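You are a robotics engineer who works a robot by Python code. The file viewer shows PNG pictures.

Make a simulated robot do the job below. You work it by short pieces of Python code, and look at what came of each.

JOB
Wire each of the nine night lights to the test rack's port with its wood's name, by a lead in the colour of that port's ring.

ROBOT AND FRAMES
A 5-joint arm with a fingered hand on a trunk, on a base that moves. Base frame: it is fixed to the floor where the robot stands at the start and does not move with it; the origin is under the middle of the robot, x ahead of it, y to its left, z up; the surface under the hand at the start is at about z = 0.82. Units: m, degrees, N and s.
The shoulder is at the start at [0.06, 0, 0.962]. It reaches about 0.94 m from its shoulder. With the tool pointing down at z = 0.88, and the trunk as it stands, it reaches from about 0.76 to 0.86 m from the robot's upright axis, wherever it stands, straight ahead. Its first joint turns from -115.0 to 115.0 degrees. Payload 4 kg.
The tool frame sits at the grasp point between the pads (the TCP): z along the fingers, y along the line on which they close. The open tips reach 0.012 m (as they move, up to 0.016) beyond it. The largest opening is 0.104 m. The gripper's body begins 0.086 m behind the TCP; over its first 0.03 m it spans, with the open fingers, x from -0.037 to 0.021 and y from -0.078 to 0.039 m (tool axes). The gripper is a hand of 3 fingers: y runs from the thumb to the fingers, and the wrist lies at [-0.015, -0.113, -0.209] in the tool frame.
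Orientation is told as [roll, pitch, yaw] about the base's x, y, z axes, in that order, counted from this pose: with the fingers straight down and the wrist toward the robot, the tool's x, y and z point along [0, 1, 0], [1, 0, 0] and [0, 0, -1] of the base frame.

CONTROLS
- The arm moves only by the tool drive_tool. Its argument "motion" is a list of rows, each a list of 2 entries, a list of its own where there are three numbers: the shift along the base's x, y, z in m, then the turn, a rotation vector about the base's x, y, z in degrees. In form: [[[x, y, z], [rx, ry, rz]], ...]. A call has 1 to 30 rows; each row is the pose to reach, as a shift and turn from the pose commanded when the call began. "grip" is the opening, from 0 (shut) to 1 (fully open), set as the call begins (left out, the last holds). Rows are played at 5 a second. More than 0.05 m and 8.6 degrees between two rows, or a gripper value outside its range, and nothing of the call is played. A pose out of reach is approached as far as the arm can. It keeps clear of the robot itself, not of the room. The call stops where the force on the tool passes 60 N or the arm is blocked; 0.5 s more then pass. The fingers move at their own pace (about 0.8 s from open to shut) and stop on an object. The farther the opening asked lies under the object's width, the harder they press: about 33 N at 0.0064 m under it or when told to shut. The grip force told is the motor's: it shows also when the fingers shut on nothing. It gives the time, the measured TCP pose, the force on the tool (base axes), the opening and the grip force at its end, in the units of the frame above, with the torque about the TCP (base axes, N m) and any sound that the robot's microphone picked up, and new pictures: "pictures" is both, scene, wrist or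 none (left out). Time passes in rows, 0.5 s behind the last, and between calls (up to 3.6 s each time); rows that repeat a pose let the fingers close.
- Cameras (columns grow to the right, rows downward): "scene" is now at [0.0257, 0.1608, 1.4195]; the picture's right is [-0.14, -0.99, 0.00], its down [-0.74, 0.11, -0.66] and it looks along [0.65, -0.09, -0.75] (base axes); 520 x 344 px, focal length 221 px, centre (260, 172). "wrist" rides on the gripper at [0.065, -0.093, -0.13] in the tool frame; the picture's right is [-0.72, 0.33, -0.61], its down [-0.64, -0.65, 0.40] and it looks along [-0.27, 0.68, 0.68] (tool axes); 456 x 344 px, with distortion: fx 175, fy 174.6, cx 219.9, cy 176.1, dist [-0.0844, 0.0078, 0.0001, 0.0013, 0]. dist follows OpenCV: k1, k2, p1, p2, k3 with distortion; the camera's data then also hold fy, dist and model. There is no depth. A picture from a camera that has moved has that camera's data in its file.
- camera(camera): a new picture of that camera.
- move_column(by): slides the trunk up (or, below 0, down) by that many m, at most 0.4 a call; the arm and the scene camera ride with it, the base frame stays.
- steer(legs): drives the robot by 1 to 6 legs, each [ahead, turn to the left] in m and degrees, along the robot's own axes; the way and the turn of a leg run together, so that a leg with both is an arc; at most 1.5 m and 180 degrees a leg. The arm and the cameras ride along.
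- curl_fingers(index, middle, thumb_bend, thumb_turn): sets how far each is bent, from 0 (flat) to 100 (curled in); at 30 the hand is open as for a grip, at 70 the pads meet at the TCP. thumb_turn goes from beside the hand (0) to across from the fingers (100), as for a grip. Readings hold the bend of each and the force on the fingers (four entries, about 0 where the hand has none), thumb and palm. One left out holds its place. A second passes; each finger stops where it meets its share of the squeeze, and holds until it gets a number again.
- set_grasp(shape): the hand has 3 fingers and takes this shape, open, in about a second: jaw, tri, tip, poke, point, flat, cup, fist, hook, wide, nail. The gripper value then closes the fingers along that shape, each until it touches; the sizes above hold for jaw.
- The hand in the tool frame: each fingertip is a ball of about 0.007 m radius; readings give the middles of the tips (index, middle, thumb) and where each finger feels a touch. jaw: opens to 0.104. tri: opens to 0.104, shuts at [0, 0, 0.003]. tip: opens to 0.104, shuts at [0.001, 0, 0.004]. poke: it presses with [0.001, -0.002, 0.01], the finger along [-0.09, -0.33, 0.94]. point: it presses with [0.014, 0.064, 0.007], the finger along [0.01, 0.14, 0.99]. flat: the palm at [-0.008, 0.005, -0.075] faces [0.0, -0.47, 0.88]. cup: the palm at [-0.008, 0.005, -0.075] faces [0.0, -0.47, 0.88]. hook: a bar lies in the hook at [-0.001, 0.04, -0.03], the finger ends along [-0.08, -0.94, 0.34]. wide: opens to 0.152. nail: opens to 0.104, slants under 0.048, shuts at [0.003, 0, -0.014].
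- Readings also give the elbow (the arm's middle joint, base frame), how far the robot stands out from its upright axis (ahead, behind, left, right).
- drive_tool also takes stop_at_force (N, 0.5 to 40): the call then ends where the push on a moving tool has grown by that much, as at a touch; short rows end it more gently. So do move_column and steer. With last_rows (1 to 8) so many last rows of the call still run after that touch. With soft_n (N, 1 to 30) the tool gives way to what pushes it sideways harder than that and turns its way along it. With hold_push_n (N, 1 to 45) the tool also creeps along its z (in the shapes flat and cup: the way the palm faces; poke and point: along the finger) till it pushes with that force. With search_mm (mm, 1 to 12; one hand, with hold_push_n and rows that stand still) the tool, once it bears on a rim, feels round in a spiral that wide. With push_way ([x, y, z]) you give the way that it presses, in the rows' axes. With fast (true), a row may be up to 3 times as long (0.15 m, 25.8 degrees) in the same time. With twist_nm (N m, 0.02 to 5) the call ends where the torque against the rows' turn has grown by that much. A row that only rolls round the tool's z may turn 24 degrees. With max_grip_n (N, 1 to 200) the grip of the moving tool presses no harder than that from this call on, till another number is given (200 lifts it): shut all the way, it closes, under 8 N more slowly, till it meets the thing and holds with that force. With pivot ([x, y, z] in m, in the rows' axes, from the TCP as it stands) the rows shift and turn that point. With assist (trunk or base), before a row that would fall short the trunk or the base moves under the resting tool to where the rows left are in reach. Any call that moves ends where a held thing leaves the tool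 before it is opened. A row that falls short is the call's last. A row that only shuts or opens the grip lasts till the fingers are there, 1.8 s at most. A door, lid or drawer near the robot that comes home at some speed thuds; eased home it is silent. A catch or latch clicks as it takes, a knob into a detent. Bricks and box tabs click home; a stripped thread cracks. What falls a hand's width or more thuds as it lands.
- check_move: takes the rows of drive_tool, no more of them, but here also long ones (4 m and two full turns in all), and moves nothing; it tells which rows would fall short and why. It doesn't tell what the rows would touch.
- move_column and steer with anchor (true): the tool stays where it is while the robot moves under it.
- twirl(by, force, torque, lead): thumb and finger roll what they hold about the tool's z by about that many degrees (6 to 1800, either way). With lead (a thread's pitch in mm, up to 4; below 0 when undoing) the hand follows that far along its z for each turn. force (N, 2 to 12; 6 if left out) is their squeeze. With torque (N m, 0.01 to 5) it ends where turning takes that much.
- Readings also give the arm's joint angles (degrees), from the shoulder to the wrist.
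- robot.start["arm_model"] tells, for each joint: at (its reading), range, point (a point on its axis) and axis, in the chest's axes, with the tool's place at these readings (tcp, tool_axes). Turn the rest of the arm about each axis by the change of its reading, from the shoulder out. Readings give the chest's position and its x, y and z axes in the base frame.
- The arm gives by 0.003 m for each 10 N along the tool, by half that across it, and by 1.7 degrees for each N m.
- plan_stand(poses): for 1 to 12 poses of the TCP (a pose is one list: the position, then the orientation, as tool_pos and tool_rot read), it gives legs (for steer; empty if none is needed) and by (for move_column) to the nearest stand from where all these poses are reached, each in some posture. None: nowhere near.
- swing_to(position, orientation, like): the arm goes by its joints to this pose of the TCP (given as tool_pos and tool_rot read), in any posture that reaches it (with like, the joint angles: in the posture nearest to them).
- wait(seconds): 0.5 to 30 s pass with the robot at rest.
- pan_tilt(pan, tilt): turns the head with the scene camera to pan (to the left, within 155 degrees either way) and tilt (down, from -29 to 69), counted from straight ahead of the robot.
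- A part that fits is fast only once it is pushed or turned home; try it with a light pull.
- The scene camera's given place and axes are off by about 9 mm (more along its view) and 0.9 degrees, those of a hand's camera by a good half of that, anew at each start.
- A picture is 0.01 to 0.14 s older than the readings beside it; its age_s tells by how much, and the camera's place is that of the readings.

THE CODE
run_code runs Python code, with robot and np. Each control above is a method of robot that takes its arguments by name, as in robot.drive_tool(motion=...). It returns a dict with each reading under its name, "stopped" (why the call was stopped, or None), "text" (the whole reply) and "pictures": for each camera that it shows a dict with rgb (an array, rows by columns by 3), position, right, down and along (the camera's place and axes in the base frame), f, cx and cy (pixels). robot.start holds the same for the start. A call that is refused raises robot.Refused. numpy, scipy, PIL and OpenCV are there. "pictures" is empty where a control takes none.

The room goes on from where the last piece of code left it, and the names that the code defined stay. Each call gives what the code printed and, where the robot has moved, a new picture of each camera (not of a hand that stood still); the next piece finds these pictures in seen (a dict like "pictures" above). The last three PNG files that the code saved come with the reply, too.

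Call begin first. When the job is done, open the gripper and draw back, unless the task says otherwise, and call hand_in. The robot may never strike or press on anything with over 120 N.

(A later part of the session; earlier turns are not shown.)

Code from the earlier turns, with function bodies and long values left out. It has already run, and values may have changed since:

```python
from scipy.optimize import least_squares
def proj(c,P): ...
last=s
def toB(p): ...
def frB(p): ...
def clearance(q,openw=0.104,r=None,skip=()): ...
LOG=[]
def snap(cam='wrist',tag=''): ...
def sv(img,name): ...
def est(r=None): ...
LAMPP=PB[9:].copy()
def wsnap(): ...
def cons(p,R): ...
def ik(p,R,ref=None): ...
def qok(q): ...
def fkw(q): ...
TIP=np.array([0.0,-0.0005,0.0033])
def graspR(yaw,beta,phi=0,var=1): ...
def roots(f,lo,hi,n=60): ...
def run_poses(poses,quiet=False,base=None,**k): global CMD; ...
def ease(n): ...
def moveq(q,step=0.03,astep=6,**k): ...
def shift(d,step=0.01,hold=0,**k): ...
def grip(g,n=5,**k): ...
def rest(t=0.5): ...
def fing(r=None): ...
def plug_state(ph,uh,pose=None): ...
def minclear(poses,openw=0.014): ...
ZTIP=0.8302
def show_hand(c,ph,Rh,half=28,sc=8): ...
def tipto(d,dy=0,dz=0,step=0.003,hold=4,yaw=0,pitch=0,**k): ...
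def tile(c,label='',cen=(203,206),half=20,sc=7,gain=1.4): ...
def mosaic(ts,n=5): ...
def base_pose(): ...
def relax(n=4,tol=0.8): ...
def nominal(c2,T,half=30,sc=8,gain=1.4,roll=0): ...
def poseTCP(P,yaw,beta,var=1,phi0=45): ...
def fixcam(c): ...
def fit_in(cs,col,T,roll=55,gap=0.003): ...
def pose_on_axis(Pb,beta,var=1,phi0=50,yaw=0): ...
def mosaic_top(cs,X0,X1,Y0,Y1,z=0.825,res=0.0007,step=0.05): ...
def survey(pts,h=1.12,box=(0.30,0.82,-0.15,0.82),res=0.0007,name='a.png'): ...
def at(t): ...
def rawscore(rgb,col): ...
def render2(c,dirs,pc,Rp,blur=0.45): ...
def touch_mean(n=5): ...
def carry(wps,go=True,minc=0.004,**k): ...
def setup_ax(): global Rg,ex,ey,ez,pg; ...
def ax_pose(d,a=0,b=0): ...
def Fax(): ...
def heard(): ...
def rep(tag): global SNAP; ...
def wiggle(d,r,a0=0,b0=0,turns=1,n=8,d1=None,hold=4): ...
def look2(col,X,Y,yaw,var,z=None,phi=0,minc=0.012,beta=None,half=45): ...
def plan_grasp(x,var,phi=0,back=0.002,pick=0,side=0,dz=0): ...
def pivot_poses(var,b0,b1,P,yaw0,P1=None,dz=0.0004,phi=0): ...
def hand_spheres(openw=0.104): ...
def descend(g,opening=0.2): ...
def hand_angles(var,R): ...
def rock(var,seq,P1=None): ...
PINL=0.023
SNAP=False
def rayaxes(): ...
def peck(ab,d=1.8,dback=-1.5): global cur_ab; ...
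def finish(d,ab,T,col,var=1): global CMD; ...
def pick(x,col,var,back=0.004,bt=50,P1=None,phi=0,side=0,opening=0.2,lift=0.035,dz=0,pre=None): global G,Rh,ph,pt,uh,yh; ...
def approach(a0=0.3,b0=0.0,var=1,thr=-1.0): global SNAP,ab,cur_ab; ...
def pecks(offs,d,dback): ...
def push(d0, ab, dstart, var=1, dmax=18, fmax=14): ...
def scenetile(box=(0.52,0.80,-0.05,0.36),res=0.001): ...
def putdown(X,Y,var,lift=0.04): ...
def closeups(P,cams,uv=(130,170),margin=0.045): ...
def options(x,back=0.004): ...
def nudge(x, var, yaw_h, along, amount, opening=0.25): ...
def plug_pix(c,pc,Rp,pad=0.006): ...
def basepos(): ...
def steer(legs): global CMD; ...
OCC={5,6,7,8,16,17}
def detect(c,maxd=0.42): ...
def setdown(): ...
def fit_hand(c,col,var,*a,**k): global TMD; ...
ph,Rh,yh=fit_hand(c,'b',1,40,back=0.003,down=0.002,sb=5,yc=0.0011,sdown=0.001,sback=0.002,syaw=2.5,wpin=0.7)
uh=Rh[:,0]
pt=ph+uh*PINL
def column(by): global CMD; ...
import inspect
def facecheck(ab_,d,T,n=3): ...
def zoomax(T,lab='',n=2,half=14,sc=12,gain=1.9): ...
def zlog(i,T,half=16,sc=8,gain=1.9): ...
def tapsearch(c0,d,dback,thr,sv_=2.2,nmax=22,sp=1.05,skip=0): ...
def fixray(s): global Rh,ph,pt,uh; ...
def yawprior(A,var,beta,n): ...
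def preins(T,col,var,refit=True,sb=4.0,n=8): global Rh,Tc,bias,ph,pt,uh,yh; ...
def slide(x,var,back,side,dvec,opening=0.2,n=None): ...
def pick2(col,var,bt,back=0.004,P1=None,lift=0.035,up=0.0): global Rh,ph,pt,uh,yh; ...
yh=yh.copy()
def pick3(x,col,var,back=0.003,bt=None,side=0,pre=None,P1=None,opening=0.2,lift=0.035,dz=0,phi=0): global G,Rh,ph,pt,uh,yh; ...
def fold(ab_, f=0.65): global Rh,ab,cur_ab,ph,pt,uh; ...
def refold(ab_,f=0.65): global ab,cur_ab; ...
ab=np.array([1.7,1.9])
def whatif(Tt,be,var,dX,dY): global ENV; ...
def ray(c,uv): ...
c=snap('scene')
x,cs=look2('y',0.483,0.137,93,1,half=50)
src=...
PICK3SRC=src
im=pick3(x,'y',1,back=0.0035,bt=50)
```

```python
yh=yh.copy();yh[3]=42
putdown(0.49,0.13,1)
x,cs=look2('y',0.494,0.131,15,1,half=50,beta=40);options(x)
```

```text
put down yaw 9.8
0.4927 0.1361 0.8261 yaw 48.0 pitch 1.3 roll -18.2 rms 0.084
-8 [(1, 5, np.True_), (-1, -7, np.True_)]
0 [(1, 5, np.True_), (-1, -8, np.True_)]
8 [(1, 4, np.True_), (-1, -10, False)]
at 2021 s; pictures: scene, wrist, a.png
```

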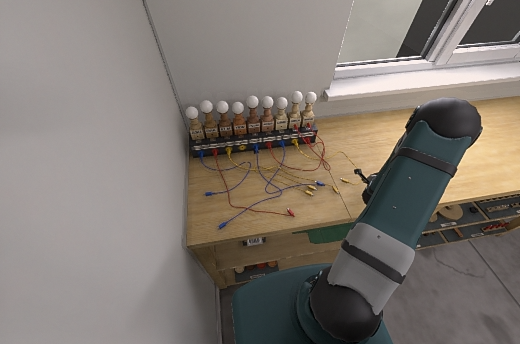

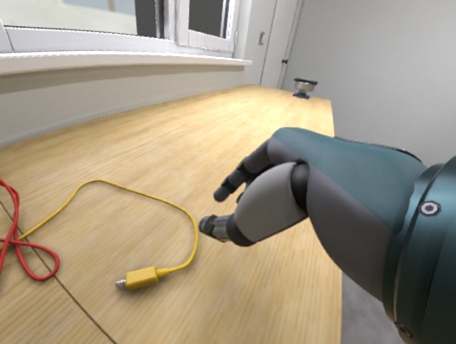

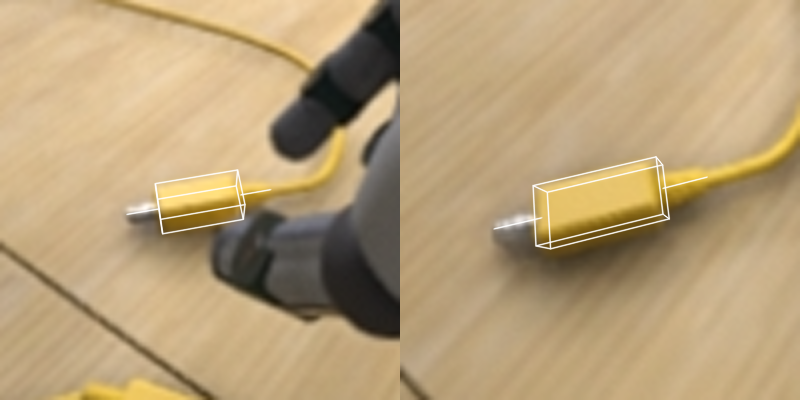

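```python
src=PICK3SRC.replace("grip(0.0,n=3,max_grip_n=mg,quiet=True)","grip(0.0,n=5,max_grip_n=mg,quiet=True)").replace("up=0.0006","up=0.0003");exec(src);PICK3SRC=src
im=pick3(x,'y',1,back=0.003,bt=49);sv(im,'a.png')
```

```text
grasp beta 4.4 [ 37.   47.4 113.  -17.5   7.3] {'table': 0.002, 'left': 0.345, 'back': 0.381, 'rack': 0.225, 'lamps': 0.261, 'sill': 0.358}
tips at [0.4903 0.1346 0.8286] target 0.4907 0.1339
  w 0.0198 gf 0.1 ff [0.1, 0.0, 0.1, 0.0, 2.0, 0.1] tips [0.0006, 0.0158, 0.004] [-0.0009, -0.0179, 0.0035] touch [None, None, [0.0012, -0.0214, 0.012]] F [-0.9 -0.5  2.4] 
  w 0.0084 gf 5.0 ff [6.2, 0.1, 0.0, 0.0, 6.1, 0.0] tips [0.001, 0.0108, 0.0035] [0.0, -0.0112, 0.0033] touch [[0.0007, 0.0073, 0.0054], None, [-0.0003, -0.0058, 0.0043]] F [-2.1  1.   1.4] 
yaw 6.6 {'table': 0.0, 'left': 0.345, 'back': 0.386, 'rack': 0.23, 'lamps': 0.267, 'sill': 0.363} [ 39.1  57.3 122.6 -58.3  62.4]
  w 0.0062 gf 5.2 ff [5.3, 0.0, 0.1, 0.0, 5.6, 0.0] tips [0.0017, 0.0121, 0.0035] [0.0, -0.0112, 0.0033] touch [[-0.0001, 0.0076, 0.0045], None, [-0.0011, -0.0065, 0.0043]] F [ 0.7 -0.4  2.9] 
touch mm [[0.3, 7.0, 2.9], [0.1, -5.2, 3.2]]
  w 0.007 gf 12.4 ff [11.1, 0.1, 0.0, 0.0, 11.1, 0.0] tips [0.0014, 0.0099, 0.0045] [0.0001, -0.0092, 0.003] touch [[0.0001, 0.0067, 0.0025], None, [0.0004, -0.0056, 0.0033]] F [-0.5 -0.5 -0.7] 
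in hand: back 1.7 y 1.0 down 1.9 beta 39.1 yaw 3.2 roll -1.4 rms 0.056 pin tip [19.  -0.3 20.4]
plug [0.5159 0.1366 0.8671 9.8398 9.8001]
at 2039 s; pictures: scene, wrist, a.png
```

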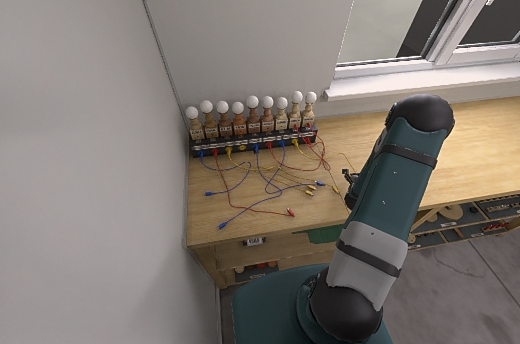

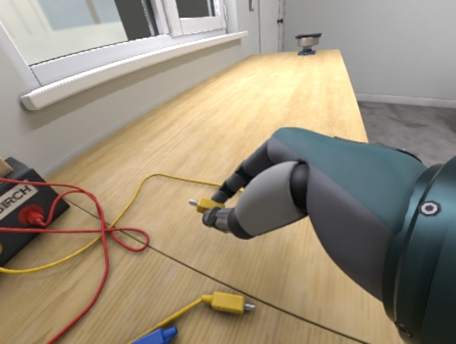

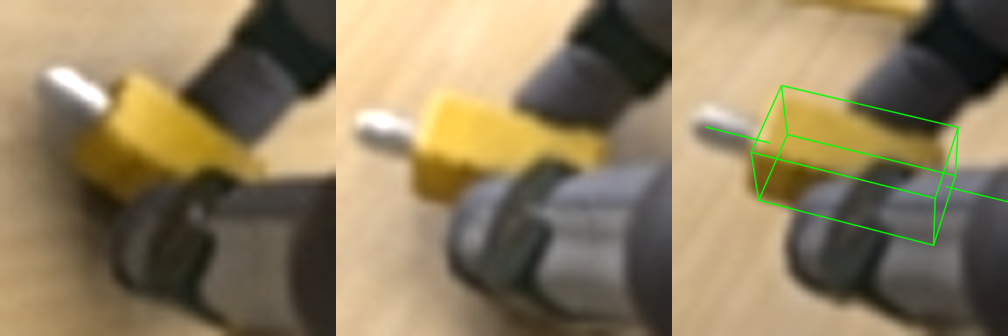

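```python
T=LAMPP[6]
W=[[0.55,0.18,0.97,8,5],[0.64,0.33,0.99,4,0],[T[0]-0.06,T[1],0.94,0,0],[T[0]-0.028,T[1],T[2]+0.002,0,0]]
pl=carry(W,stop=2.3,quiet=True,minc=0.002);print(last['stopped']);fing();rest()
im=preins(T,'y',1);sv(im,'a.png')
```

```text
36 rows; end q [ 10.2  48.7  87.7  15.1 108.1] {'table': 0.043, 'left': 0.309, 'back': 0.18, 'rack': 0.019, 'lamps': 0.045, 'sill': 0.256}
None
  w 0.0081 gf 11.6 ff [11.1, 0.1, 0.0, 0.0, 10.8, 0.1] tips [0.0017, 0.0098, 0.0034] [-0.0001, -0.0113, 0.0032] touch [[0.0, 0.006, 0.0034], None, [0.0, -0.0061, 0.0037]] F [-0.2 -0.5 -0.7] 
touch mm [[1.0, 6.3, 3.1], [0.1, -6.2, 2.9]]
pnp [13, 14, 15] shift mm [ 0.2374 -0.9441  0.197 ] deg [-0.0395 -0.0018  0.0357] res px 0.12
yaw prior 4.75
in hand: back 2.6 y 0.1 down 1.8 beta 37.8 yaw 4.7 roll -0.9 rms 0.040 pin tip [20.1 -1.8 20.4]
tip-target mm [-26.7  -0.4   1.8] axis [0.999 0.006 0.035]
at 2062 s; pictures: scene, wrist, a.png
```

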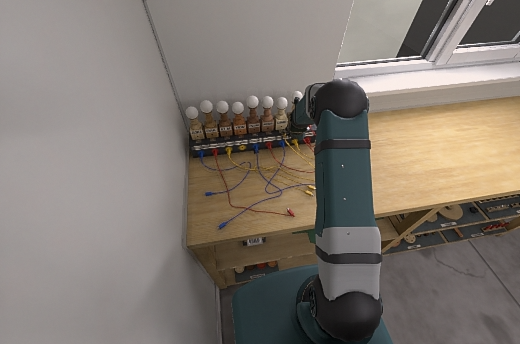

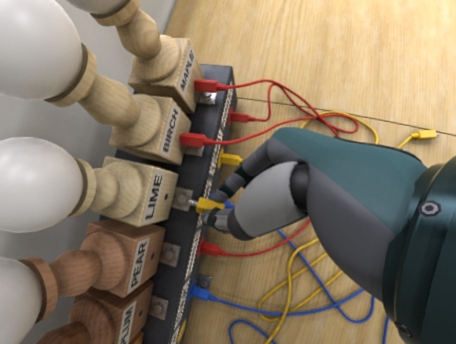

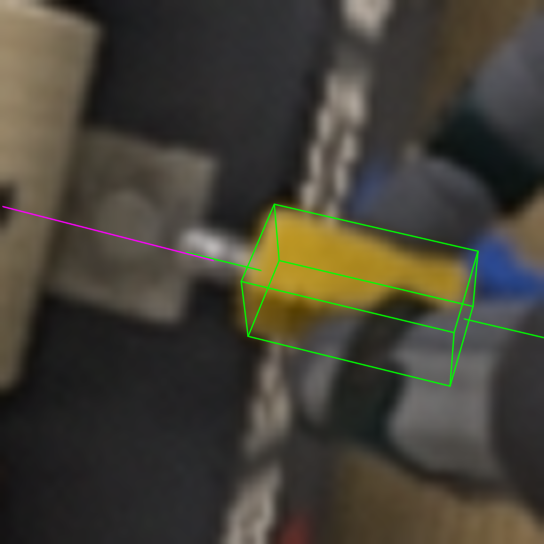

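```python
def endclear(dd=13):
    setup_ax();p,R=ax_pose(dd,0,0);S=hand_spheres(0.012);P=toB(S[:,:3]@R.T+p)
    print('camera',P[-1].round(3),'gap to lamp front %.1f'%((0.7756-P[-1,0]-0.022)*1000),'index',P[0].round(4),P[1].round(4),{k:round(v*1000,1) for k,v in clearance(ik(p,R),0.012).items()})
    return (0.7756-P[-1,0]-0.022)*1000
if endclear()>3:
    d,im=approach(0.8,1.0,1);sv(im,'a.png');print(d);fing()
    F=pecks([(1.6,0),(-1.6,0),(0,1.6),(0,-1.6)],d+0.3,d-3)
```

```text
camera [0.737 0.336 1.098] gap to lamp front 16.9 index [0.7619 0.3496 0.9196] [0.7511 0.3312 0.9246] {'table': 91.7, 'left': 309.5, 'back': 139.7, 'rack': 7.7, 'lamps': 5.3, 'sill': 228.7}
d-3.0 F [-0.2  0.4 -0.1] at [-2.3  1.7  2.9] gf 12.2 idx [0.8 9.9 3. ] th [  0.8 -11.3   3.1]  
d-1.5 F [0.1 0.3 0. ] at [-1.4  0.4  2.1] gf 12.2 idx [0.8 9.9 3. ] th [  0.8 -11.3   3.1]  
d0.0 F [-0.1  0.1  0.5] at [-0.  -0.   2.6] gf 12.1 idx [0.8 9.9 3. ] th [  0.8 -11.3   3.1]  
d1.0 F [ 0.2  0.2 -0.2] at [1.3 1.  2.2] gf 12.3 idx [0.8 9.9 3. ] th [  0.8 -11.3   3.1]  
d2.0 F [-1.8  0.1  0.2] at [2.2 0.9 1.7] gf 12.1 idx [0.8 9.9 3. ] th [  0.3 -10.8   3. ]  
2
  w 0.0078 gf 12.1 ff [11.4, 0.0, 0.0, 0.1, 11.1, 0.0] tips [0.0008, 0.0099, 0.003] [0.0003, -0.0108, 0.003] touch [[0.0009, 0.0054, 0.0033], None, [0.0002, -0.0051, 0.003]] F [-1.6 -0.3 -1.3] 
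peck (1.6, 0) F [-1.3  0.3 -0.1] at [1.5 3.1 2. ] gf 11.6 idx [0.8 9.9 3. ] th [  0.3 -10.8   3. ]  
peck (-1.6, 0) F [-2.8  0.3  0.1] at [ 2.2 -0.5  3. ] gf 12.3 idx [0.8 9.9 3. ] th [  0.3 -10.8   3. ]  
peck (0, 1.6) F [-0.3 -0.   0.2] at [2.2 1.  3.5] gf 11.9 idx [0.8 9.9 3. ] th [  0.3 -10.8   3. ]  
peck (0, -1.6) F [-2.6 -0.2  0.2] at [ 2.7  1.6 -0.4] gf 11.8 idx [0.8 9.9 3. ] th [  0.3 -10.8   3. ]
at 2080 s; pictures: scene, wrist, a.png
```

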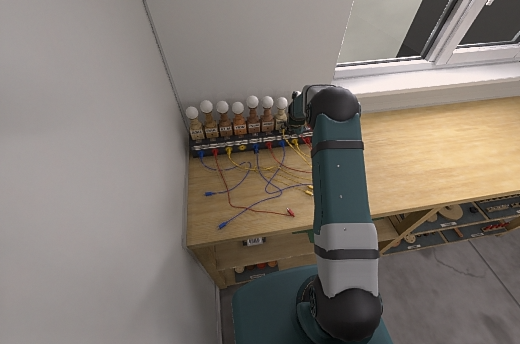

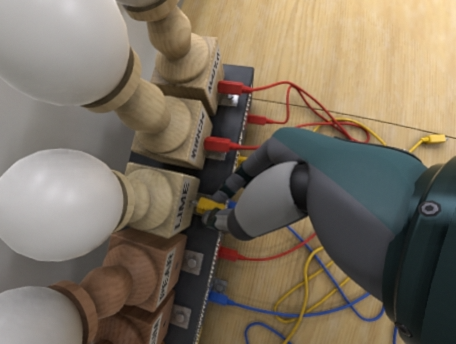

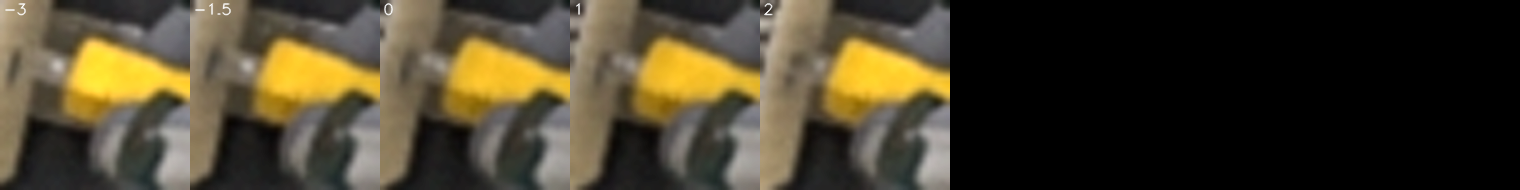

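```python
def seat(d,ab,fh=9.5):
    for i in range(4):
        run_poses([ax_pose(d+0.7,*ab)]*4,quiet=True);d+=0.7;rep('seat %.1f'%d)
        if Fax()[0]<-fh: break
    return d-0.8
def insert(ab_,d,T,col,var,idx,d0=None):
    global ab
    ab=np.array(ab_,float);F=peck(ab,d=d,dback=d-3.8);rep('p')
    if F[0]<-2.9: print('NOT IN MOUTH');return
    d,im=push(d-2.0 if d0 is None else d0,ab,d,var);sv(im,'a.png');print(d,SNAP)
    if SNAP: d=seat(d,ab);im=finish(d,ab,T,col,var);sv(im,'b.png');OCC.add(idx)
    return d
dd=insert((1.5,2.3),2.3,T,'y',1,15)
```

```text
p F [-0.2  0.   0. ] at [3.1 2.4 3.5] gf 11.4 idx [0.8 9.9 3. ] th [  0.3 -10.8   3. ]  
d3.3 F [-1.6  0.6  0.9] at [4.3 2.2 3. ] gf 11.7 idx [2.2 8.7 2.5] th [  0.3 -10.8   3. ]  
d4.3 F [-3.1  0.1  1.1] at [4.  2.  3.9] gf 13.3 idx [ 2.5 10.5  2.2] th [  2.  -10.9   2.6]  
d5.3 F [-3.6 -0.8  0.3] at [5.3 1.  3.6] gf 17.9 idx [1.2 9.7 3.6] th [  1.2 -10.2   3.3]  
d6.3 F [-4.3  0.6  0.3] at [6.5 2.5 2.9] gf 18.2 idx [ 2.1 10.4  3.6] th [-0.1 -9.9  3.3]  
d7.3 F [-4.9  0.7  0.7] at [7.1 2.1 2.4] gf 24.2 idx [ 1.7 10.2  3.8] th [-0.1 -9.9  3.3]  
d8.3 F [-6.6 -0.6  0. ] at [8.5 1.6 2.7] gf 23.5 idx [ 1.7 10.2  3.8] th [  1.9 -10.2   2.8]  
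d9.3 F [-5.  -0.6 -0.3] at [8.9 1.  2.5] gf 31.1 idx [1.2 9.8 3.8] th [  1.9 -10.2   2.8]  
d10.3 F [-4.9 -0.8 -0.8] at [10.6  1.4  2.2] gf 30.9 idx [1.3 9.4 3.2] th [-0.1 -9.4  3.1]  
d11.3 F [-4.7 -0.6 -0.2] at [10.9  2.1  2.5] gf 30.8 idx [1.3 9.4 3.2] th [-0.1 -9.4  3.1] heard: snap 
11.3 True
seat 12.0 F [-5.9 -0.1 -0.1] at [11.2  2.2  2.5] gf 30.8 idx [1.3 9.4 3.2] th [-0.1 -9.4  3.1]  
seat 12.7 F [-7.8 -0.3 -0.7] at [11.1  2.1  2.7] gf 31.3 idx [1.3 9.4 3.2] th [-0.1 -9.4  3.1]  
seat 13.4 F [-8.   0.4 -0.8] at [11.5  1.8  3.3] gf 30.8 idx [1.3 9.4 3.2] th [-0.1 -9.4  3.1]  
seat 14.1 F [-9.7  0.2 -1.2] at [12.1  1.7  2.9] gf 31.5 idx [1.3 9.4 3.2] th [-0.1 -9.4  3.1]  
home F [-9.4 -0.4 -1.9] at [12.3  1.7  2.8] gf 30.7 idx [1.3 9.4 3.2] th [-0.1 -9.4  3.1]  
pull 8.7 F [ 2.6 -0.3 -1.1] at [10.1  1.6  2.7] gf 31.1 idx [1.3 9.4 3.2] th [  1.  -10.3   3.2]  
neutral F [ 1.3  0.1 -1.3] at [10.3  1.7  2.7] gf 30.8 idx [1.3 9.4 3.2] th [  1.  -10.3   3.2]  
  w 0.0218 gf 0.2 ff [3.4, 0.0, 0.1, 0.0, 0.0, 0.0] tips [0.0002, 0.016, 0.0042] [-0.0001, -0.0177, 0.0032] touch [[-0.0051, 0.0212, 0.0064], None, None] F [1.2 0.5 2.9] 
seated: gap 0.8 mm  dY 0.7 dZ 0.7 yaw -2.6 pitch 2.7 roll 27.4 rms 0.079
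at 2132 s; pictures: scene, wrist, a.png, b.png
```

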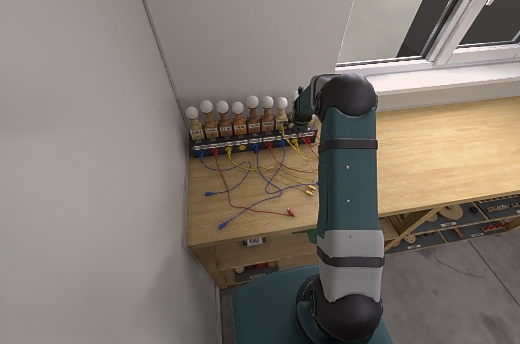

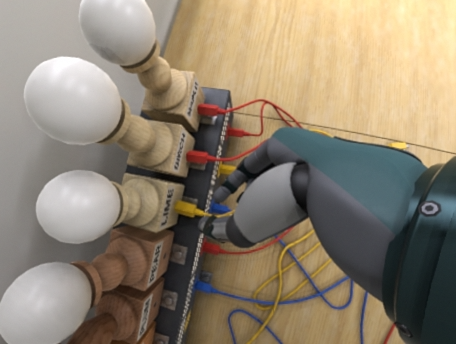

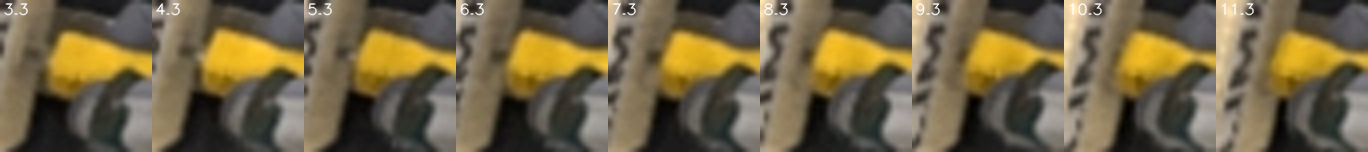

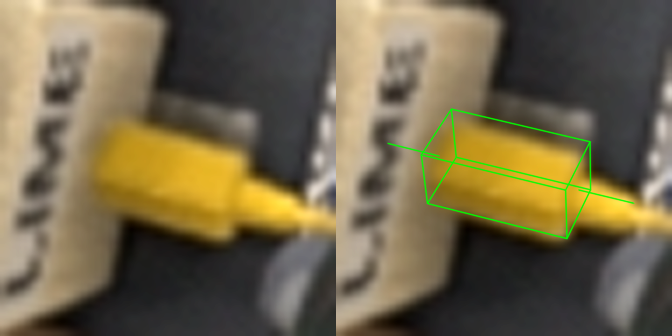

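```python
src=inspect.getsource(finish).replace("grip(0.2,n=5,quiet=True);fing()","p,R=base_pose();s_=-R[:,1]*(0.0015 if T[2]>0.9 else 0);run_poses([(p,R),(p+s_,R)]+[(p+s_,R)]*4,quiet=True,grip=0.165 if T[2]>0.9 else 0.2);fing()")
exec(src);FINISHSRC=src
shift([-0.05,0,0.05],step=0.02,quiet=True)
x,cs=look2('y',0.454,0.194,-163,-1,half=60);options(x)
```

```text
0.4539 0.1945 0.8273 yaw -163.6 pitch 1.0 roll 13.2 rms 0.096
-8 [(-1, -30, np.True_)]
0 [(1, 56, False), (-1, -37, np.True_)]
8 [(1, 46, np.True_), (-1, -42, np.True_)]
at 2137 s; pictures: scene, wrist, a.png
```

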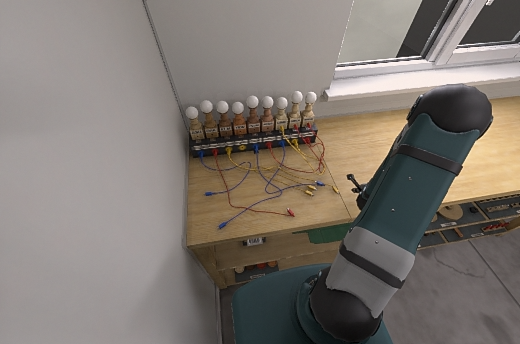

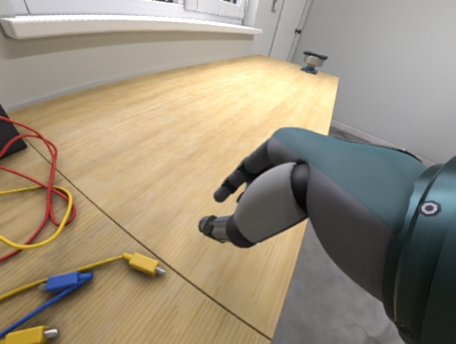

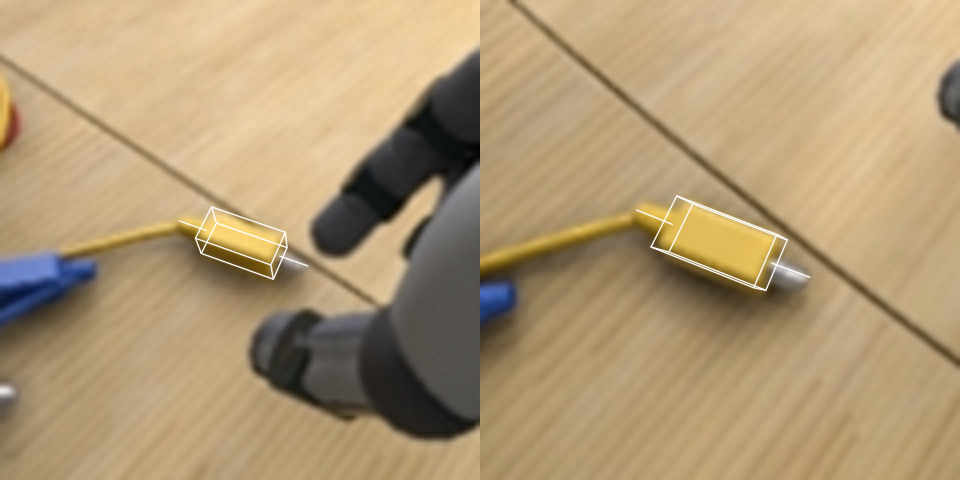

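```python
im=pick3(x,'y',-1,back=0.001,lift=0.05);sv(im,'a.png')
def flipplan(X,Y,var,be,h=0.012):
    P=frB([X,Y,ZTIP+h]);f=lambda y:(lambda R:cons(P-R@TIP,R))(graspR(y,be,0,var));out=[]
    for yw in roots(f,-180,180,90):
        R=graspR(yw,be,0,var);q=ik(P-R@TIP,R);out.append((yw,P-R@TIP,R,q));print('yaw %.0f'%yw,None if q is None else q.round(1),qok(q))
    return out
fp=flipplan(0.50,0.56,-1,G['beta'])
```

```text
grasp beta -36.9 [ 35.9  50.4 132.3 -53.1  51.3] {'table': 0.002, 'left': 0.345, 'back': 0.444, 'rack': 0.277, 'lamps': 0.317, 'sill': 0.432}
t 2141.1 pos [0.4896, 0.0571, 0.8326] rot [36.8, 0.1, -90.1] F [0.5, 0.0, 1.3] w 0.0223 gf 0.0 q [ 35.8  50.8 132.1 -53.1  51.4] stopped stopped in row 9: the force on the tool changed by as much as was asked; the commanded pose now lies on the row's line, as far along as the tool got
tips at [0.4552 0.1955 0.8289] target 0.4549 0.1948
  w 0.0223 gf 0.0 ff [0.1, 0.0, 0.0, 0.0, 1.0, 0.0] tips [-0.0001, 0.0175, 0.0042] [-0.0001, -0.0177, 0.0032] touch [None, None, [-0.0052, -0.0197, 0.0106]] F [0.5 0.1 1.3] 
  w 0.0083 gf 3.6 ff [3.0, 0.0, 0.0, 0.0, 3.6, 0.1] tips [0.0003, 0.0112, 0.0041] [0.0006, -0.0118, 0.0031] touch [[0.0011, 0.0056, 0.0041], None, [0.0, -0.0068, 0.0042]] F [-0.3  0.   0.7] 
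touch mm [[1.0, 6.4, 4.2], [1.1, -6.2, 4.2]]
  w 0.0044 gf 5.6 ff [5.5, 0.1, 0.0, 0.1, 5.4, 0.1] tips [0.001, 0.0114, 0.0056] [0.0006, -0.0118, 0.0031] touch [[0.0006, 0.007, 0.0041], None, [0.0013, -0.006, 0.004]] F [-0.7 -0.  -0.1] 
in hand: back 1.0 y -0.3 down 5.4 beta -36.2 yaw -0.2 roll 1.5 rms 0.103 pin tip [-21.5  -0.4  -6.5]
plug [   0.433     0.1889    0.8739 -163.8177   -0.6862]
yaw -119 [ -9.2  48.  134.4 -52.7  51.3] True
yaw 71 [ -18.5   80.2   45.6  104.5 -128.7] True
at 2150 s; pictures: scene, wrist, a.png
```

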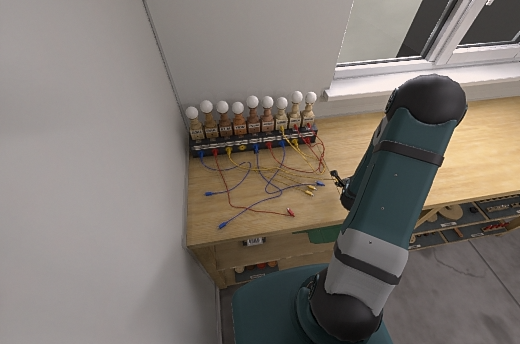

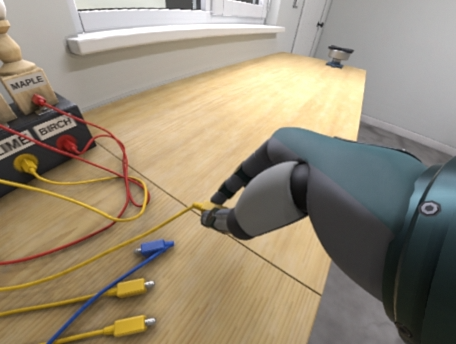

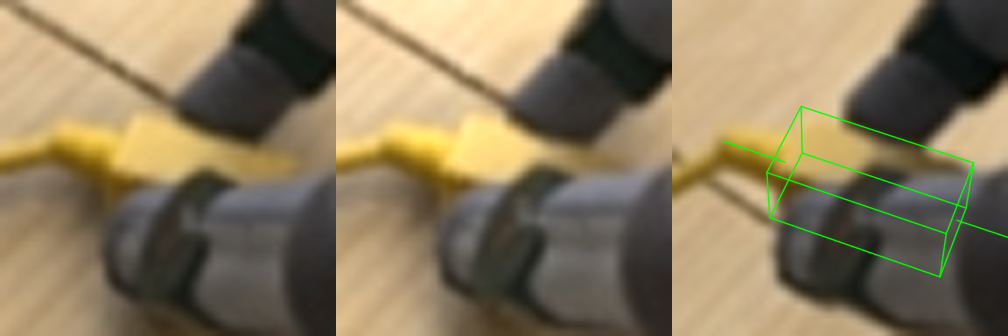

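```python
def flipdown(fp_,h=0.13,go=True):
    yw,p1,R1,q1=fp_;p0,R0=base_pose()
    qa=ik(p0+[0,0,max(0,0.822+h-p0[2])],R0);qb=ik(p1+[0,0,h-0.02],R1)
    # path in joints for the roll and pitch, the TCP kept on a straight line
    Pa=fkw(qa)[0];Pb=fkw(qb)[0];pl=[];q=qa.copy()
    for t in ease(48):
        qt=qa+(qb-qa)*t;P=Pa+(Pb-Pa)*t;pit=qt[1]+qt[2]+qt[3]
        def res(v):
            qq=np.r_[v,pit-v[1]-v[2],qt[4]];return fkw(qq)[0]-P
        v=least_squares(res,q[:3]).x;q=np.r_[v,pit-v[1]-v[2],qt[4]];assert qok(q),q;pl.append(fkw(q))
    print(minclear(pl),minclear([(p1,R1)],0.024))
    if not go: return
    moveq(qa,step=0.012,quiet=True);r=run_poses(pl,quiet=True);fing()
    return pl
flipdown(fp[1],go=False)
pl=flipdown(fp[1]);print(plug_state(pt,uh))
```

```text
{'table': 0.115, 'left': 0.095, 'back': 0.204, 'rack': 0.172, 'lamps': 0.07, 'sill': 0.393} {'table': 0.014, 'left': 0.096, 'back': 0.204, 'rack': 0.079, 'lamps': 0.07, 'sill': 0.503}
{'table': 0.115, 'left': 0.095, 'back': 0.204, 'rack': 0.172, 'lamps': 0.07, 'sill': 0.393} {'table': 0.014, 'left': 0.096, 'back': 0.204, 'rack': 0.079, 'lamps': 0.07, 'sill': 0.503}
  w 0.0049 gf 5.1 ff [5.8, 0.0, 0.0, 0.1, 5.9, 0.0] tips [0.0007, 0.01, 0.004] [0.0006, -0.0118, 0.0031] touch [[0.0017, 0.0058, 0.0041], None, [0.0008, -0.0064, 0.004]] F [ 0.3 -0.   0. ] 
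[ 0.5074  0.582   0.9471 70.5481 -0.7037]
at 2163 s; pictures: scene, wrist
```

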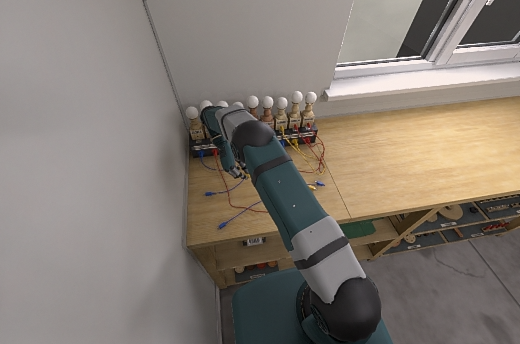

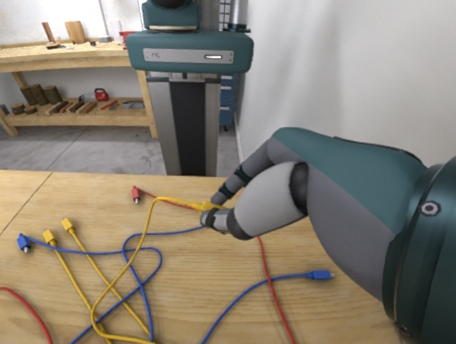

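```python
def laydown(P1):
    p,R=base_pose();h=p[2]-P1[2]
    shift([0,0,-h],step=0.012,quiet=True,stop_at_force=3)
    shift([0,0,-0.013],step=0.002,stop_at_force=2.5,quiet=True)
    grip(0.2,n=5,quiet=True);shift([0,0,0.09],step=0.01,quiet=True)
laydown(fp[1][1])
x,cs=look2('y',0.50,0.56,68,1,half=60);options(x)
```

```text
0.5014 0.5614 0.8265 yaw 49.5 pitch 0.1 roll -11.3 rms 0.081
-8 []
0 []
8 [(1, 53, np.True_)]
at 2182 s; pictures: scene, wrist, a.png
```

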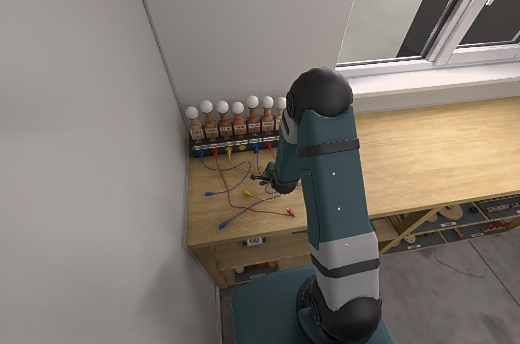

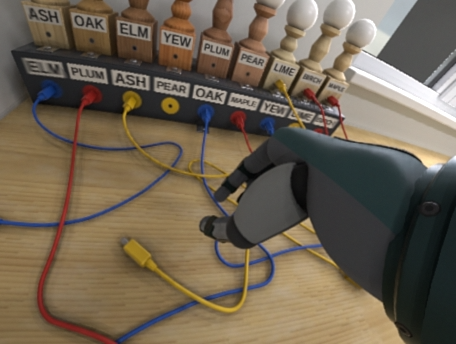

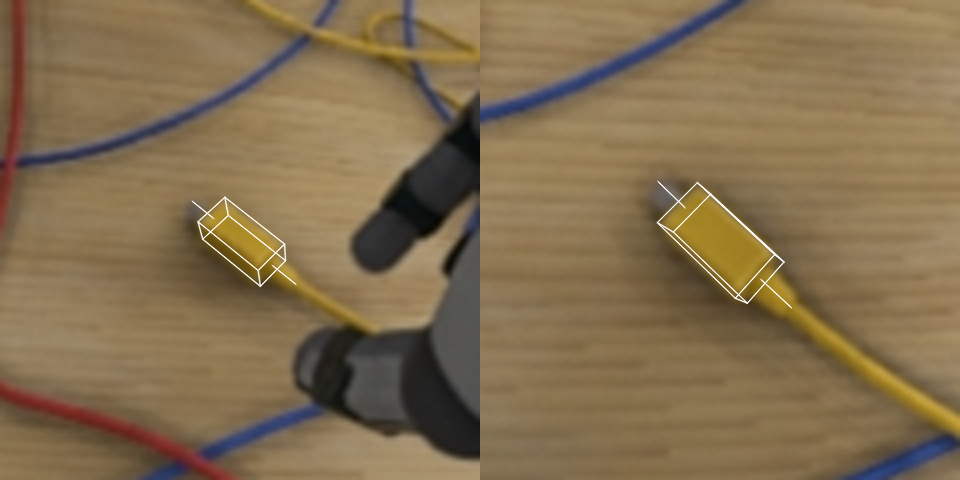

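```python
nudge(x,1,62,0.012,0.024)
x,cs=look2('y',0.49,0.572,63,1,half=60);options(x)
```

```text
beta 37.6 0.19776412789266598
t 2185.8 pos [0.6493, 0.4008, 0.8324] rot [37.6, -0.1, -44.4] F [-0.9, -0.7, 2.1] w 0.0253 gf 0.0 q [-10.2  51.2 131.2 -53.2  51.9] stopped stopped in row 9: the force on the tool changed by as much as was asked; the commanded pose now lies on the row's line, as far along as the tool got
tips at [0.5094 0.5711 0.8291] target 0.5092 0.5705
  w 0.0253 gf 0.0 ff [0.0, 0.0, 0.0, 0.0, 1.6, 0.0] tips [-0.0001, 0.02, 0.0034] [0.0, -0.0198, 0.0031] touch [None, None, [-0.0045, -0.0223, 0.0117]] F [-0.7 -0.9  2.1] 
0.4876 0.5713 0.8257 yaw 61.9 pitch -1.4 roll -9.2 rms 0.081
-8 [(1, 44, np.True_), (-1, -50, np.True_)]
0 [(1, 39, np.True_)]
8 [(1, 31, np.True_)]
at 2193 s; pictures: scene, wrist, a.png
```

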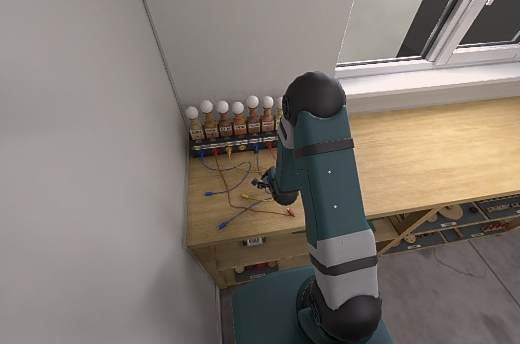

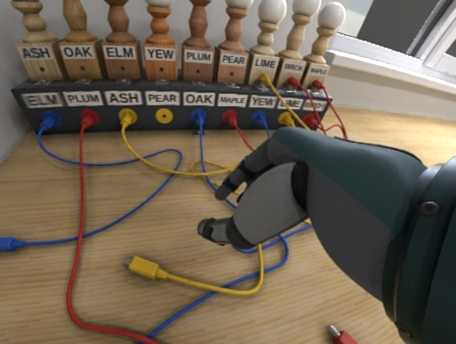

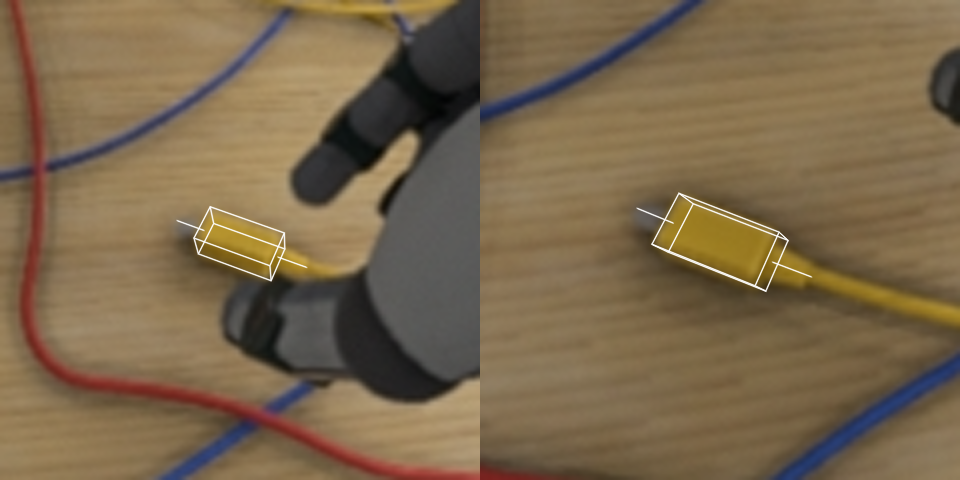

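```python
im=pick3(x,'y',1,back=0.003);sv(im,'b.png')
T=LAMPP[0]
W=[[0.53,0.62,0.93,45,3],[0.64,0.72,0.97,10,0],[T[0]-0.06,T[1],0.94,0,0],[T[0]-0.028,T[1],T[2]+0.002,0,0]]
if last['grip_force']>10:
    pl=carry(W,stop=2.3,quiet=True,minc=0.002);print(last['stopped']);fing();rest()
    im=preins(T,'y',1);sv(im,'a.png');endclear()
```

```text
grasp beta 38.1 [-10.4  50.9 135.3 -57.3  52.5] {'table': 0.002, 'left': 0.201, 'back': 0.393, 'rack': 0.226, 'lamps': 0.261, 'sill': 0.543}
t 2196.5 pos [0.628, 0.4048, 0.8323] rot [38.1, 0.3, -44.6] F [0.0, 0.0, 0.9] w 0.0202 gf 0.0 q [-10.5  51.2 134.9 -57.   52.6] stopped stopped in row 9: the force on the tool changed by as much as was asked; the commanded pose now lies on the row's line, as far along as the tool got
tips at [0.4873 0.5691 0.829 ] target 0.4862 0.5686
  w 0.0202 gf 0.0 ff [0.0, 0.0, 0.0, 0.0, 1.0, 0.0] tips [-0.0003, 0.0183, 0.0039] [0.0, -0.018, 0.0034] touch [None, None, [-0.0063, -0.0206, 0.0113]] F [0.  0.  0.9] 
  w 0.0084 gf 2.6 ff [3.0, 0.1, 0.1, 0.0, 2.9, 0.0] tips [0.0005, 0.0102, 0.0045] [-0.0004, -0.0128, 0.0033] touch [[0.0003, 0.0053, 0.0043], None, [-0.0004, -0.007, 0.0029]] F [-0.2  0.4 -0.2] 
touch mm [[1.0, 5.3, 4.2], [1.1, -6.7, 2.7]]
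  w 0.0086 gf 5.4 ff [4.8, 0.1, 0.0, 0.0, 4.8, 0.1] tips [0.0005, 0.0102, 0.0045] [0.0015, -0.0132, 0.003] touch [[0.0009, 0.0052, 0.0042], None, [0.0012, -0.0064, 0.0021]] F [ 0.2  1.2 -1.1] 
in hand: back 1.4 y -0.8 down 3.3 beta 38.6 yaw 5.3 roll -0.7 rms 0.052 pin tip [17.9 -3.  21. ]
plug [ 0.4968  0.5924  0.8611 67.2703 -0.5296]
at 2205 s; pictures: scene, wrist, b.png
```

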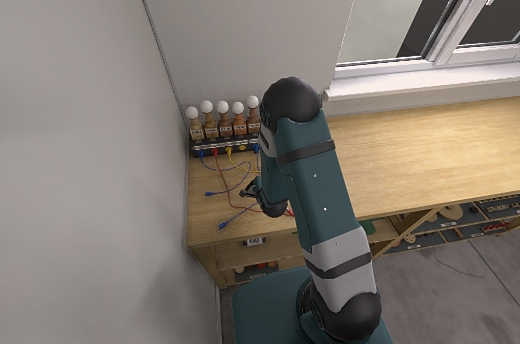

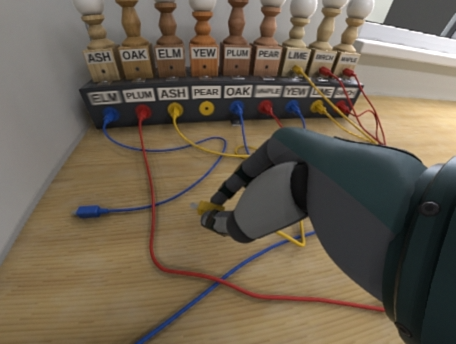

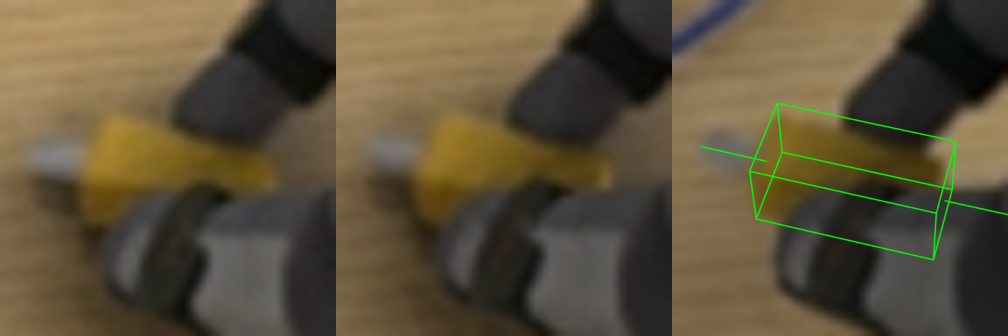

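```python
shift([0,0,-0.03],step=0.007,quiet=True)
for mg in (12,12.5,13):
    grip(0.0,n=8,max_grip_n=mg,quiet=True);fing()
print(last['text'][-700:])
sv(tile(wsnap(),cen=(210,208),half=24,sc=8,gain=1.5),'a.png')
```

```text
  w 0.0086 gf 5.0 ff [4.7, 0.0, 0.1, 0.1, 4.8, 0.1] tips [0.0005, 0.0102, 0.0045] [0.0015, -0.0132, 0.003] touch [[0.0008, 0.0053, 0.0038], None, [0.0011, -0.0073, 0.0038]] F [-0.3 -0.7 -0.1] 
  w 0.0082 gf 5.6 ff [5.4, 0.1, 0.0, 0.1, 5.4, 0.0] tips [0.0005, 0.0102, 0.0045] [0.0015, -0.0132, 0.003] touch [[0.0019, 0.0057, 0.0038], None, [0.0012, -0.0063, 0.0028]] F [0.7 0.1 0.2] 
  w 0.0082 gf 5.4 ff [5.4, 0.1, 0.1, 0.1, 5.3, 0.0] tips [0.0005, 0.0102, 0.0045] [0.0015, -0.0132, 0.003] touch [[0.0005, 0.0053, 0.0038], None, [0.0013, -0.007, 0.003]] F [-0.4 -1.   0.1] 
0082
grip_force: 5.4
shape: tip
bend: [67.0, 100.0, 66.0, 100.0]
finger forces: [5.4, 0.1, 0.1, 0.1, 5.3, 0.0]
fingertips: [[0.0005, 0.0102, 0.0045], [-0.0074, -0.0012, -0.0576], [0.0015, -0.0132, 0.003]]
touch: [[0.0005, 0.0053, 0.0038], -, [0.0013, -0.007, 0.003]]
joint angles: [-10.4, 50.2, 0.0, 135.5, 0.0, -56.6, 52.5]
elbow: [0.4467, 0.3876, 1.3528]
joints allow a turn about the tool's z of: [0.0, 0.0]
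trunk travel left (down, up): [-0.674, 0.316]
robot x, y, heading: [0.1006, 0.4273, -15.8]
stands out: [0.537, 0.286, 0.326, 0.326]
chest position: [0.1042, 0.4277, 1.1609]
chest axes: [[0.9626, -0.2709, 0.0], [0.2709, 0.9626, -0.0001], [0.0001, 0.0001, 1.0]]
head pan, tilt: [-10.0, 51.9]
at 2212 s; pictures: scene, wrist, a.png
```

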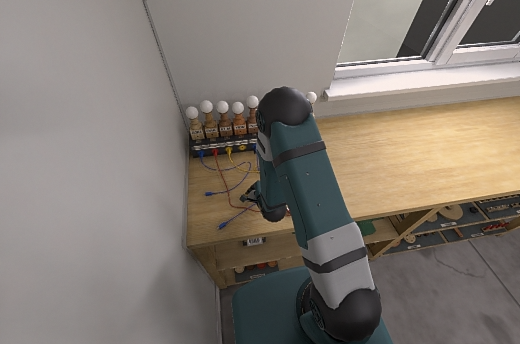

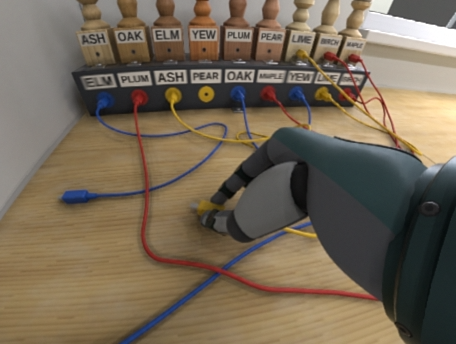

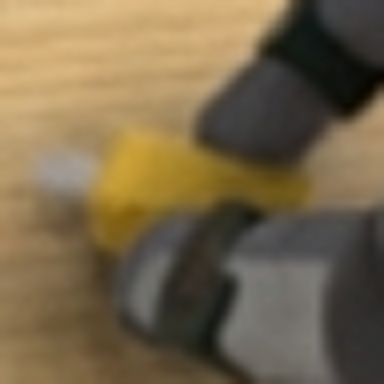

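```python
def repinch(col,var,be,back=0.003,lift=0.035,tries=3):
    global ph,Rh,uh,pt,yh
    for k in range(tries):
        shift([0,0,-0.007],step=0.0015,stop_at_force=2.0,quiet=True)
        grip(0.15,n=4,quiet=True);p,R=est();print('tips z %.4f'%(p+R@TIP)[2]);fing()
        grip(0.0,n=7,max_grip_n=5,quiet=True);fing()
        if last['grip_force']>4.3: break
        shift([0,0,0.002],quiet=True)
    for i in range(3):
        rest(0.5)
        if last.get('mean force',last['ft_force'])[2]<1.3: break
        p,R=base_pose();run_poses([(p+[0,0,0.0005],R)]*2,quiet=True)
    for mg in (8,12):
        grip(0.0,n=5,max_grip_n=mg,quiet=True);t=np.array(last['fingertips'])
        if abs(t[0,0]-t[2,0])>0.005: fing();print('TWISTED');return tile(wsnap(),cen=(210,208),half=24,sc=7,gain=1.2)
    t1=tile(wsnap(),cen=(210,208),half=24,sc=7,gain=1.2)
    shift([0,0,lift],step=0.007,quiet=True);A=touch_mean(5);fing();c=wsnap()
    ph,Rh,yh=fit_hand(c,col,var,be,back=back-0.001,down=0.002,sb=3,yc=A[:,1].mean(),sdown=0.001,sback=0.002,syaw=2.5 if var==-1 else 0.8,yaw0=0 if var==-1 else yawprior(A,1,be,5))
    uh=Rh[:,0];pt=ph+uh*PINL;print('plug',plug_state(pt,uh))
    return np.hstack([t1,show_hand(c,ph,Rh,24,7)])
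im=repinch('y',1,38.1);sv(im,'a.png')
```

```text
t 2213.6 pos [0.6264, 0.405, 0.8318] rot [38.0, 0.1, -44.6] F [0.3, 0.2, 1.1] w 0.0072 gf 7.7 q [-10.4  51.3 134.9 -57.2  52.6] stopped stopped in row 5: the force on the tool changed by as much as was asked; the commanded pose now lies on the row's line, as far along as the tool got
tips z 0.8281
  w 0.0163 gf 0.1 ff [2.5, 0.0, 0.1, 0.0, 2.6, 0.0] tips [0.0012, 0.0112, 0.0031] [0.0014, -0.0133, 0.0013] touch [[0.0014, 0.0062, 0.0027], None, [0.0004, -0.0062, 0.0016]] F [ 0.3 -0.7  0.1] 
  w 0.007 gf 2.7 ff [3.4, 0.0, 0.0, 0.0, 5.3, 0.1] tips [0.0007, 0.0111, 0.0036] [0.0003, -0.0116, 0.0029] touch [[0.001, 0.0068, 0.0043], None, [-0.0007, -0.0086, 0.0057]] F [-1.2 -0.6  1.4] 
t 2218.8 pos [0.6282, 0.4058, 0.833] rot [38.0, 0.2, -44.6] F [0.3, 0.4, -0.1] w 0.0077 gf 2.9 q [-10.5  51.2 135.  -57.1  52.6] stopped stopped in row 3: the force on the tool changed by as much as was asked; the commanded pose now lies on the row's line, as far along as the tool got
tips z 0.8289
  w 0.0146 gf 0.0 ff [0.0, 0.1, 0.1, 0.0, 0.2, 0.0] tips [0.0008, 0.0148, 0.0034] [0.001, -0.0158, 0.0036] touch None F [ 0.5 -0.4  0. ] 
  w 0.0056 gf 2.8 ff [3.1, 0.1, 0.1, 0.1, 4.1, 0.0] tips [0.0012, 0.0099, 0.0051] [0.0, -0.0135, 0.0029] touch [[0.0007, 0.0044, 0.0048], None, [-0.0009, -0.0092, 0.0054]] F [-0.8  0.9  0.9] 
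t 2224.2 pos [0.6268, 0.4045, 0.8321] rot [38.1, 0.2, -44.6] F [0.4, -0.1, 0.1] w 0.0057 gf 2.5 q [-10.5  51.2 135.  -57.1  52.6] stopped stopped in row 3: the force on the tool changed by as much as was asked; the commanded pose now lies on the row's line, as far along as the tool got
tips z 0.8288
  w 0.0132 gf 0.1 ff [0.1, 0.0, 0.0, 0.0, 0.1, 0.1] tips [0.0008, 0.0148, 0.0052] [0.0008, -0.0175, 0.0027] touch None F [-0.4 -1.   0.9] 
  w 0.0067 gf 2.7 ff [3.5, 0.0, 0.1, 0.0, 3.8, 0.1] tips [0.0005, 0.0077, 0.0034] [-0.0001, -0.0145, 0.003] touch [[0.001, 0.0024, 0.0038], None, [0.0001, -0.0101, 0.0036]] F [-0.4 -0.3  0.4] 
touch mm [[1.1, 2.7, 4.0], [1.1, -9.3, 3.1]]
  w 0.0065 gf 5.9 ff [5.7, 0.0, 0.0, 0.0, 5.5, 0.0] tips [0.0007, 0.0079, 0.0041] [0.0014, -0.0144, 0.0024] touch [[0.0013, 0.0029, 0.0041], None, [0.0008, -0.0095, 0.0034]] F [-0.7 -0.1  0.7] 
in hand: back 1.8 y -3.3 down 2.3 beta 37.2 yaw 4.3 roll -1.2 rms 0.057 pin tip [19.3 -5.  20.1]
plug [ 0.4945  0.5934  0.8646 66.2073  0.8482]
at 2235 s; pictures: scene, wrist, a.png
```

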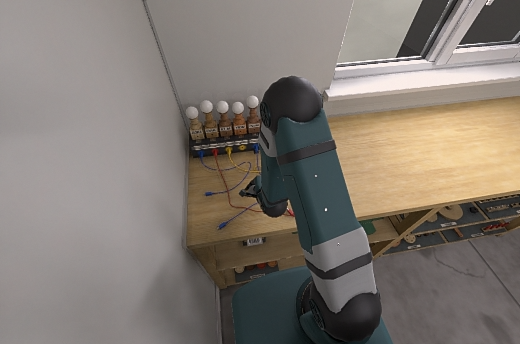

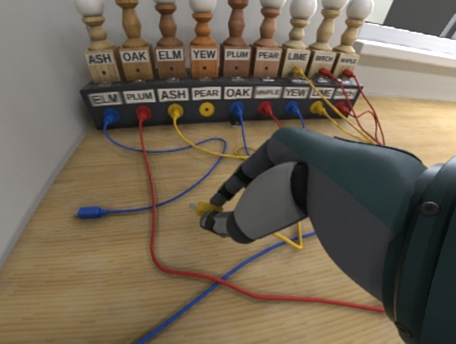

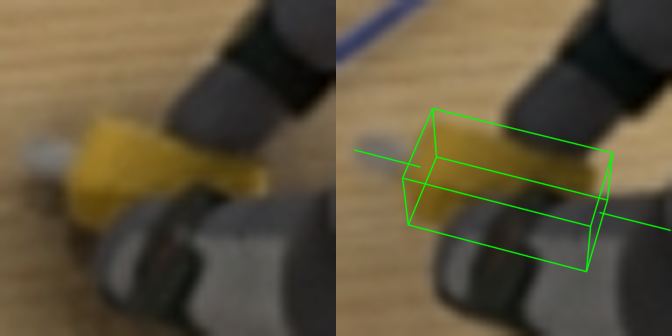

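```python
shift([0,0,-0.031],step=0.007,quiet=True)
for mg in (16,20,24):
    grip(0.0,n=6,max_grip_n=mg,quiet=True);print(mg,end='');fing()
    if last['grip_force']>10.5: break
```

```text
16  w 0.0065 gf 7.1 ff [7.1, 0.1, 0.0, 0.0, 7.1, 0.0] tips [0.0023, 0.0093, 0.0036] [0.0014, -0.0144, 0.0024] touch [[0.0022, 0.004, 0.0046], None, [0.0005, -0.0084, 0.0039]] F [-0.3 -0.5  0.2] 
20  w 0.0063 gf 9.7 ff [9.1, 0.0, 0.1, 0.0, 9.3, 0.0] tips [0.0009, 0.0073, 0.0037] [0.001, -0.0134, 0.0026] touch [[0.0008, 0.0043, 0.0043], None, [0.0015, -0.0085, 0.0031]] F [ 0.1 -0.3  0.3] 
24  w 0.0055 gf 10.9 ff [10.7, 0.0, 0.1, 0.1, 10.8, 0.0] tips [0.0025, 0.0077, 0.0047] [0.001, -0.0134, 0.0026] touch [[0.0031, 0.0036, 0.0039], None, [0.0005, -0.0071, 0.0031]] F [-0.5 -0.  -0.6]
at 2240 s; pictures: scene, wrist
```

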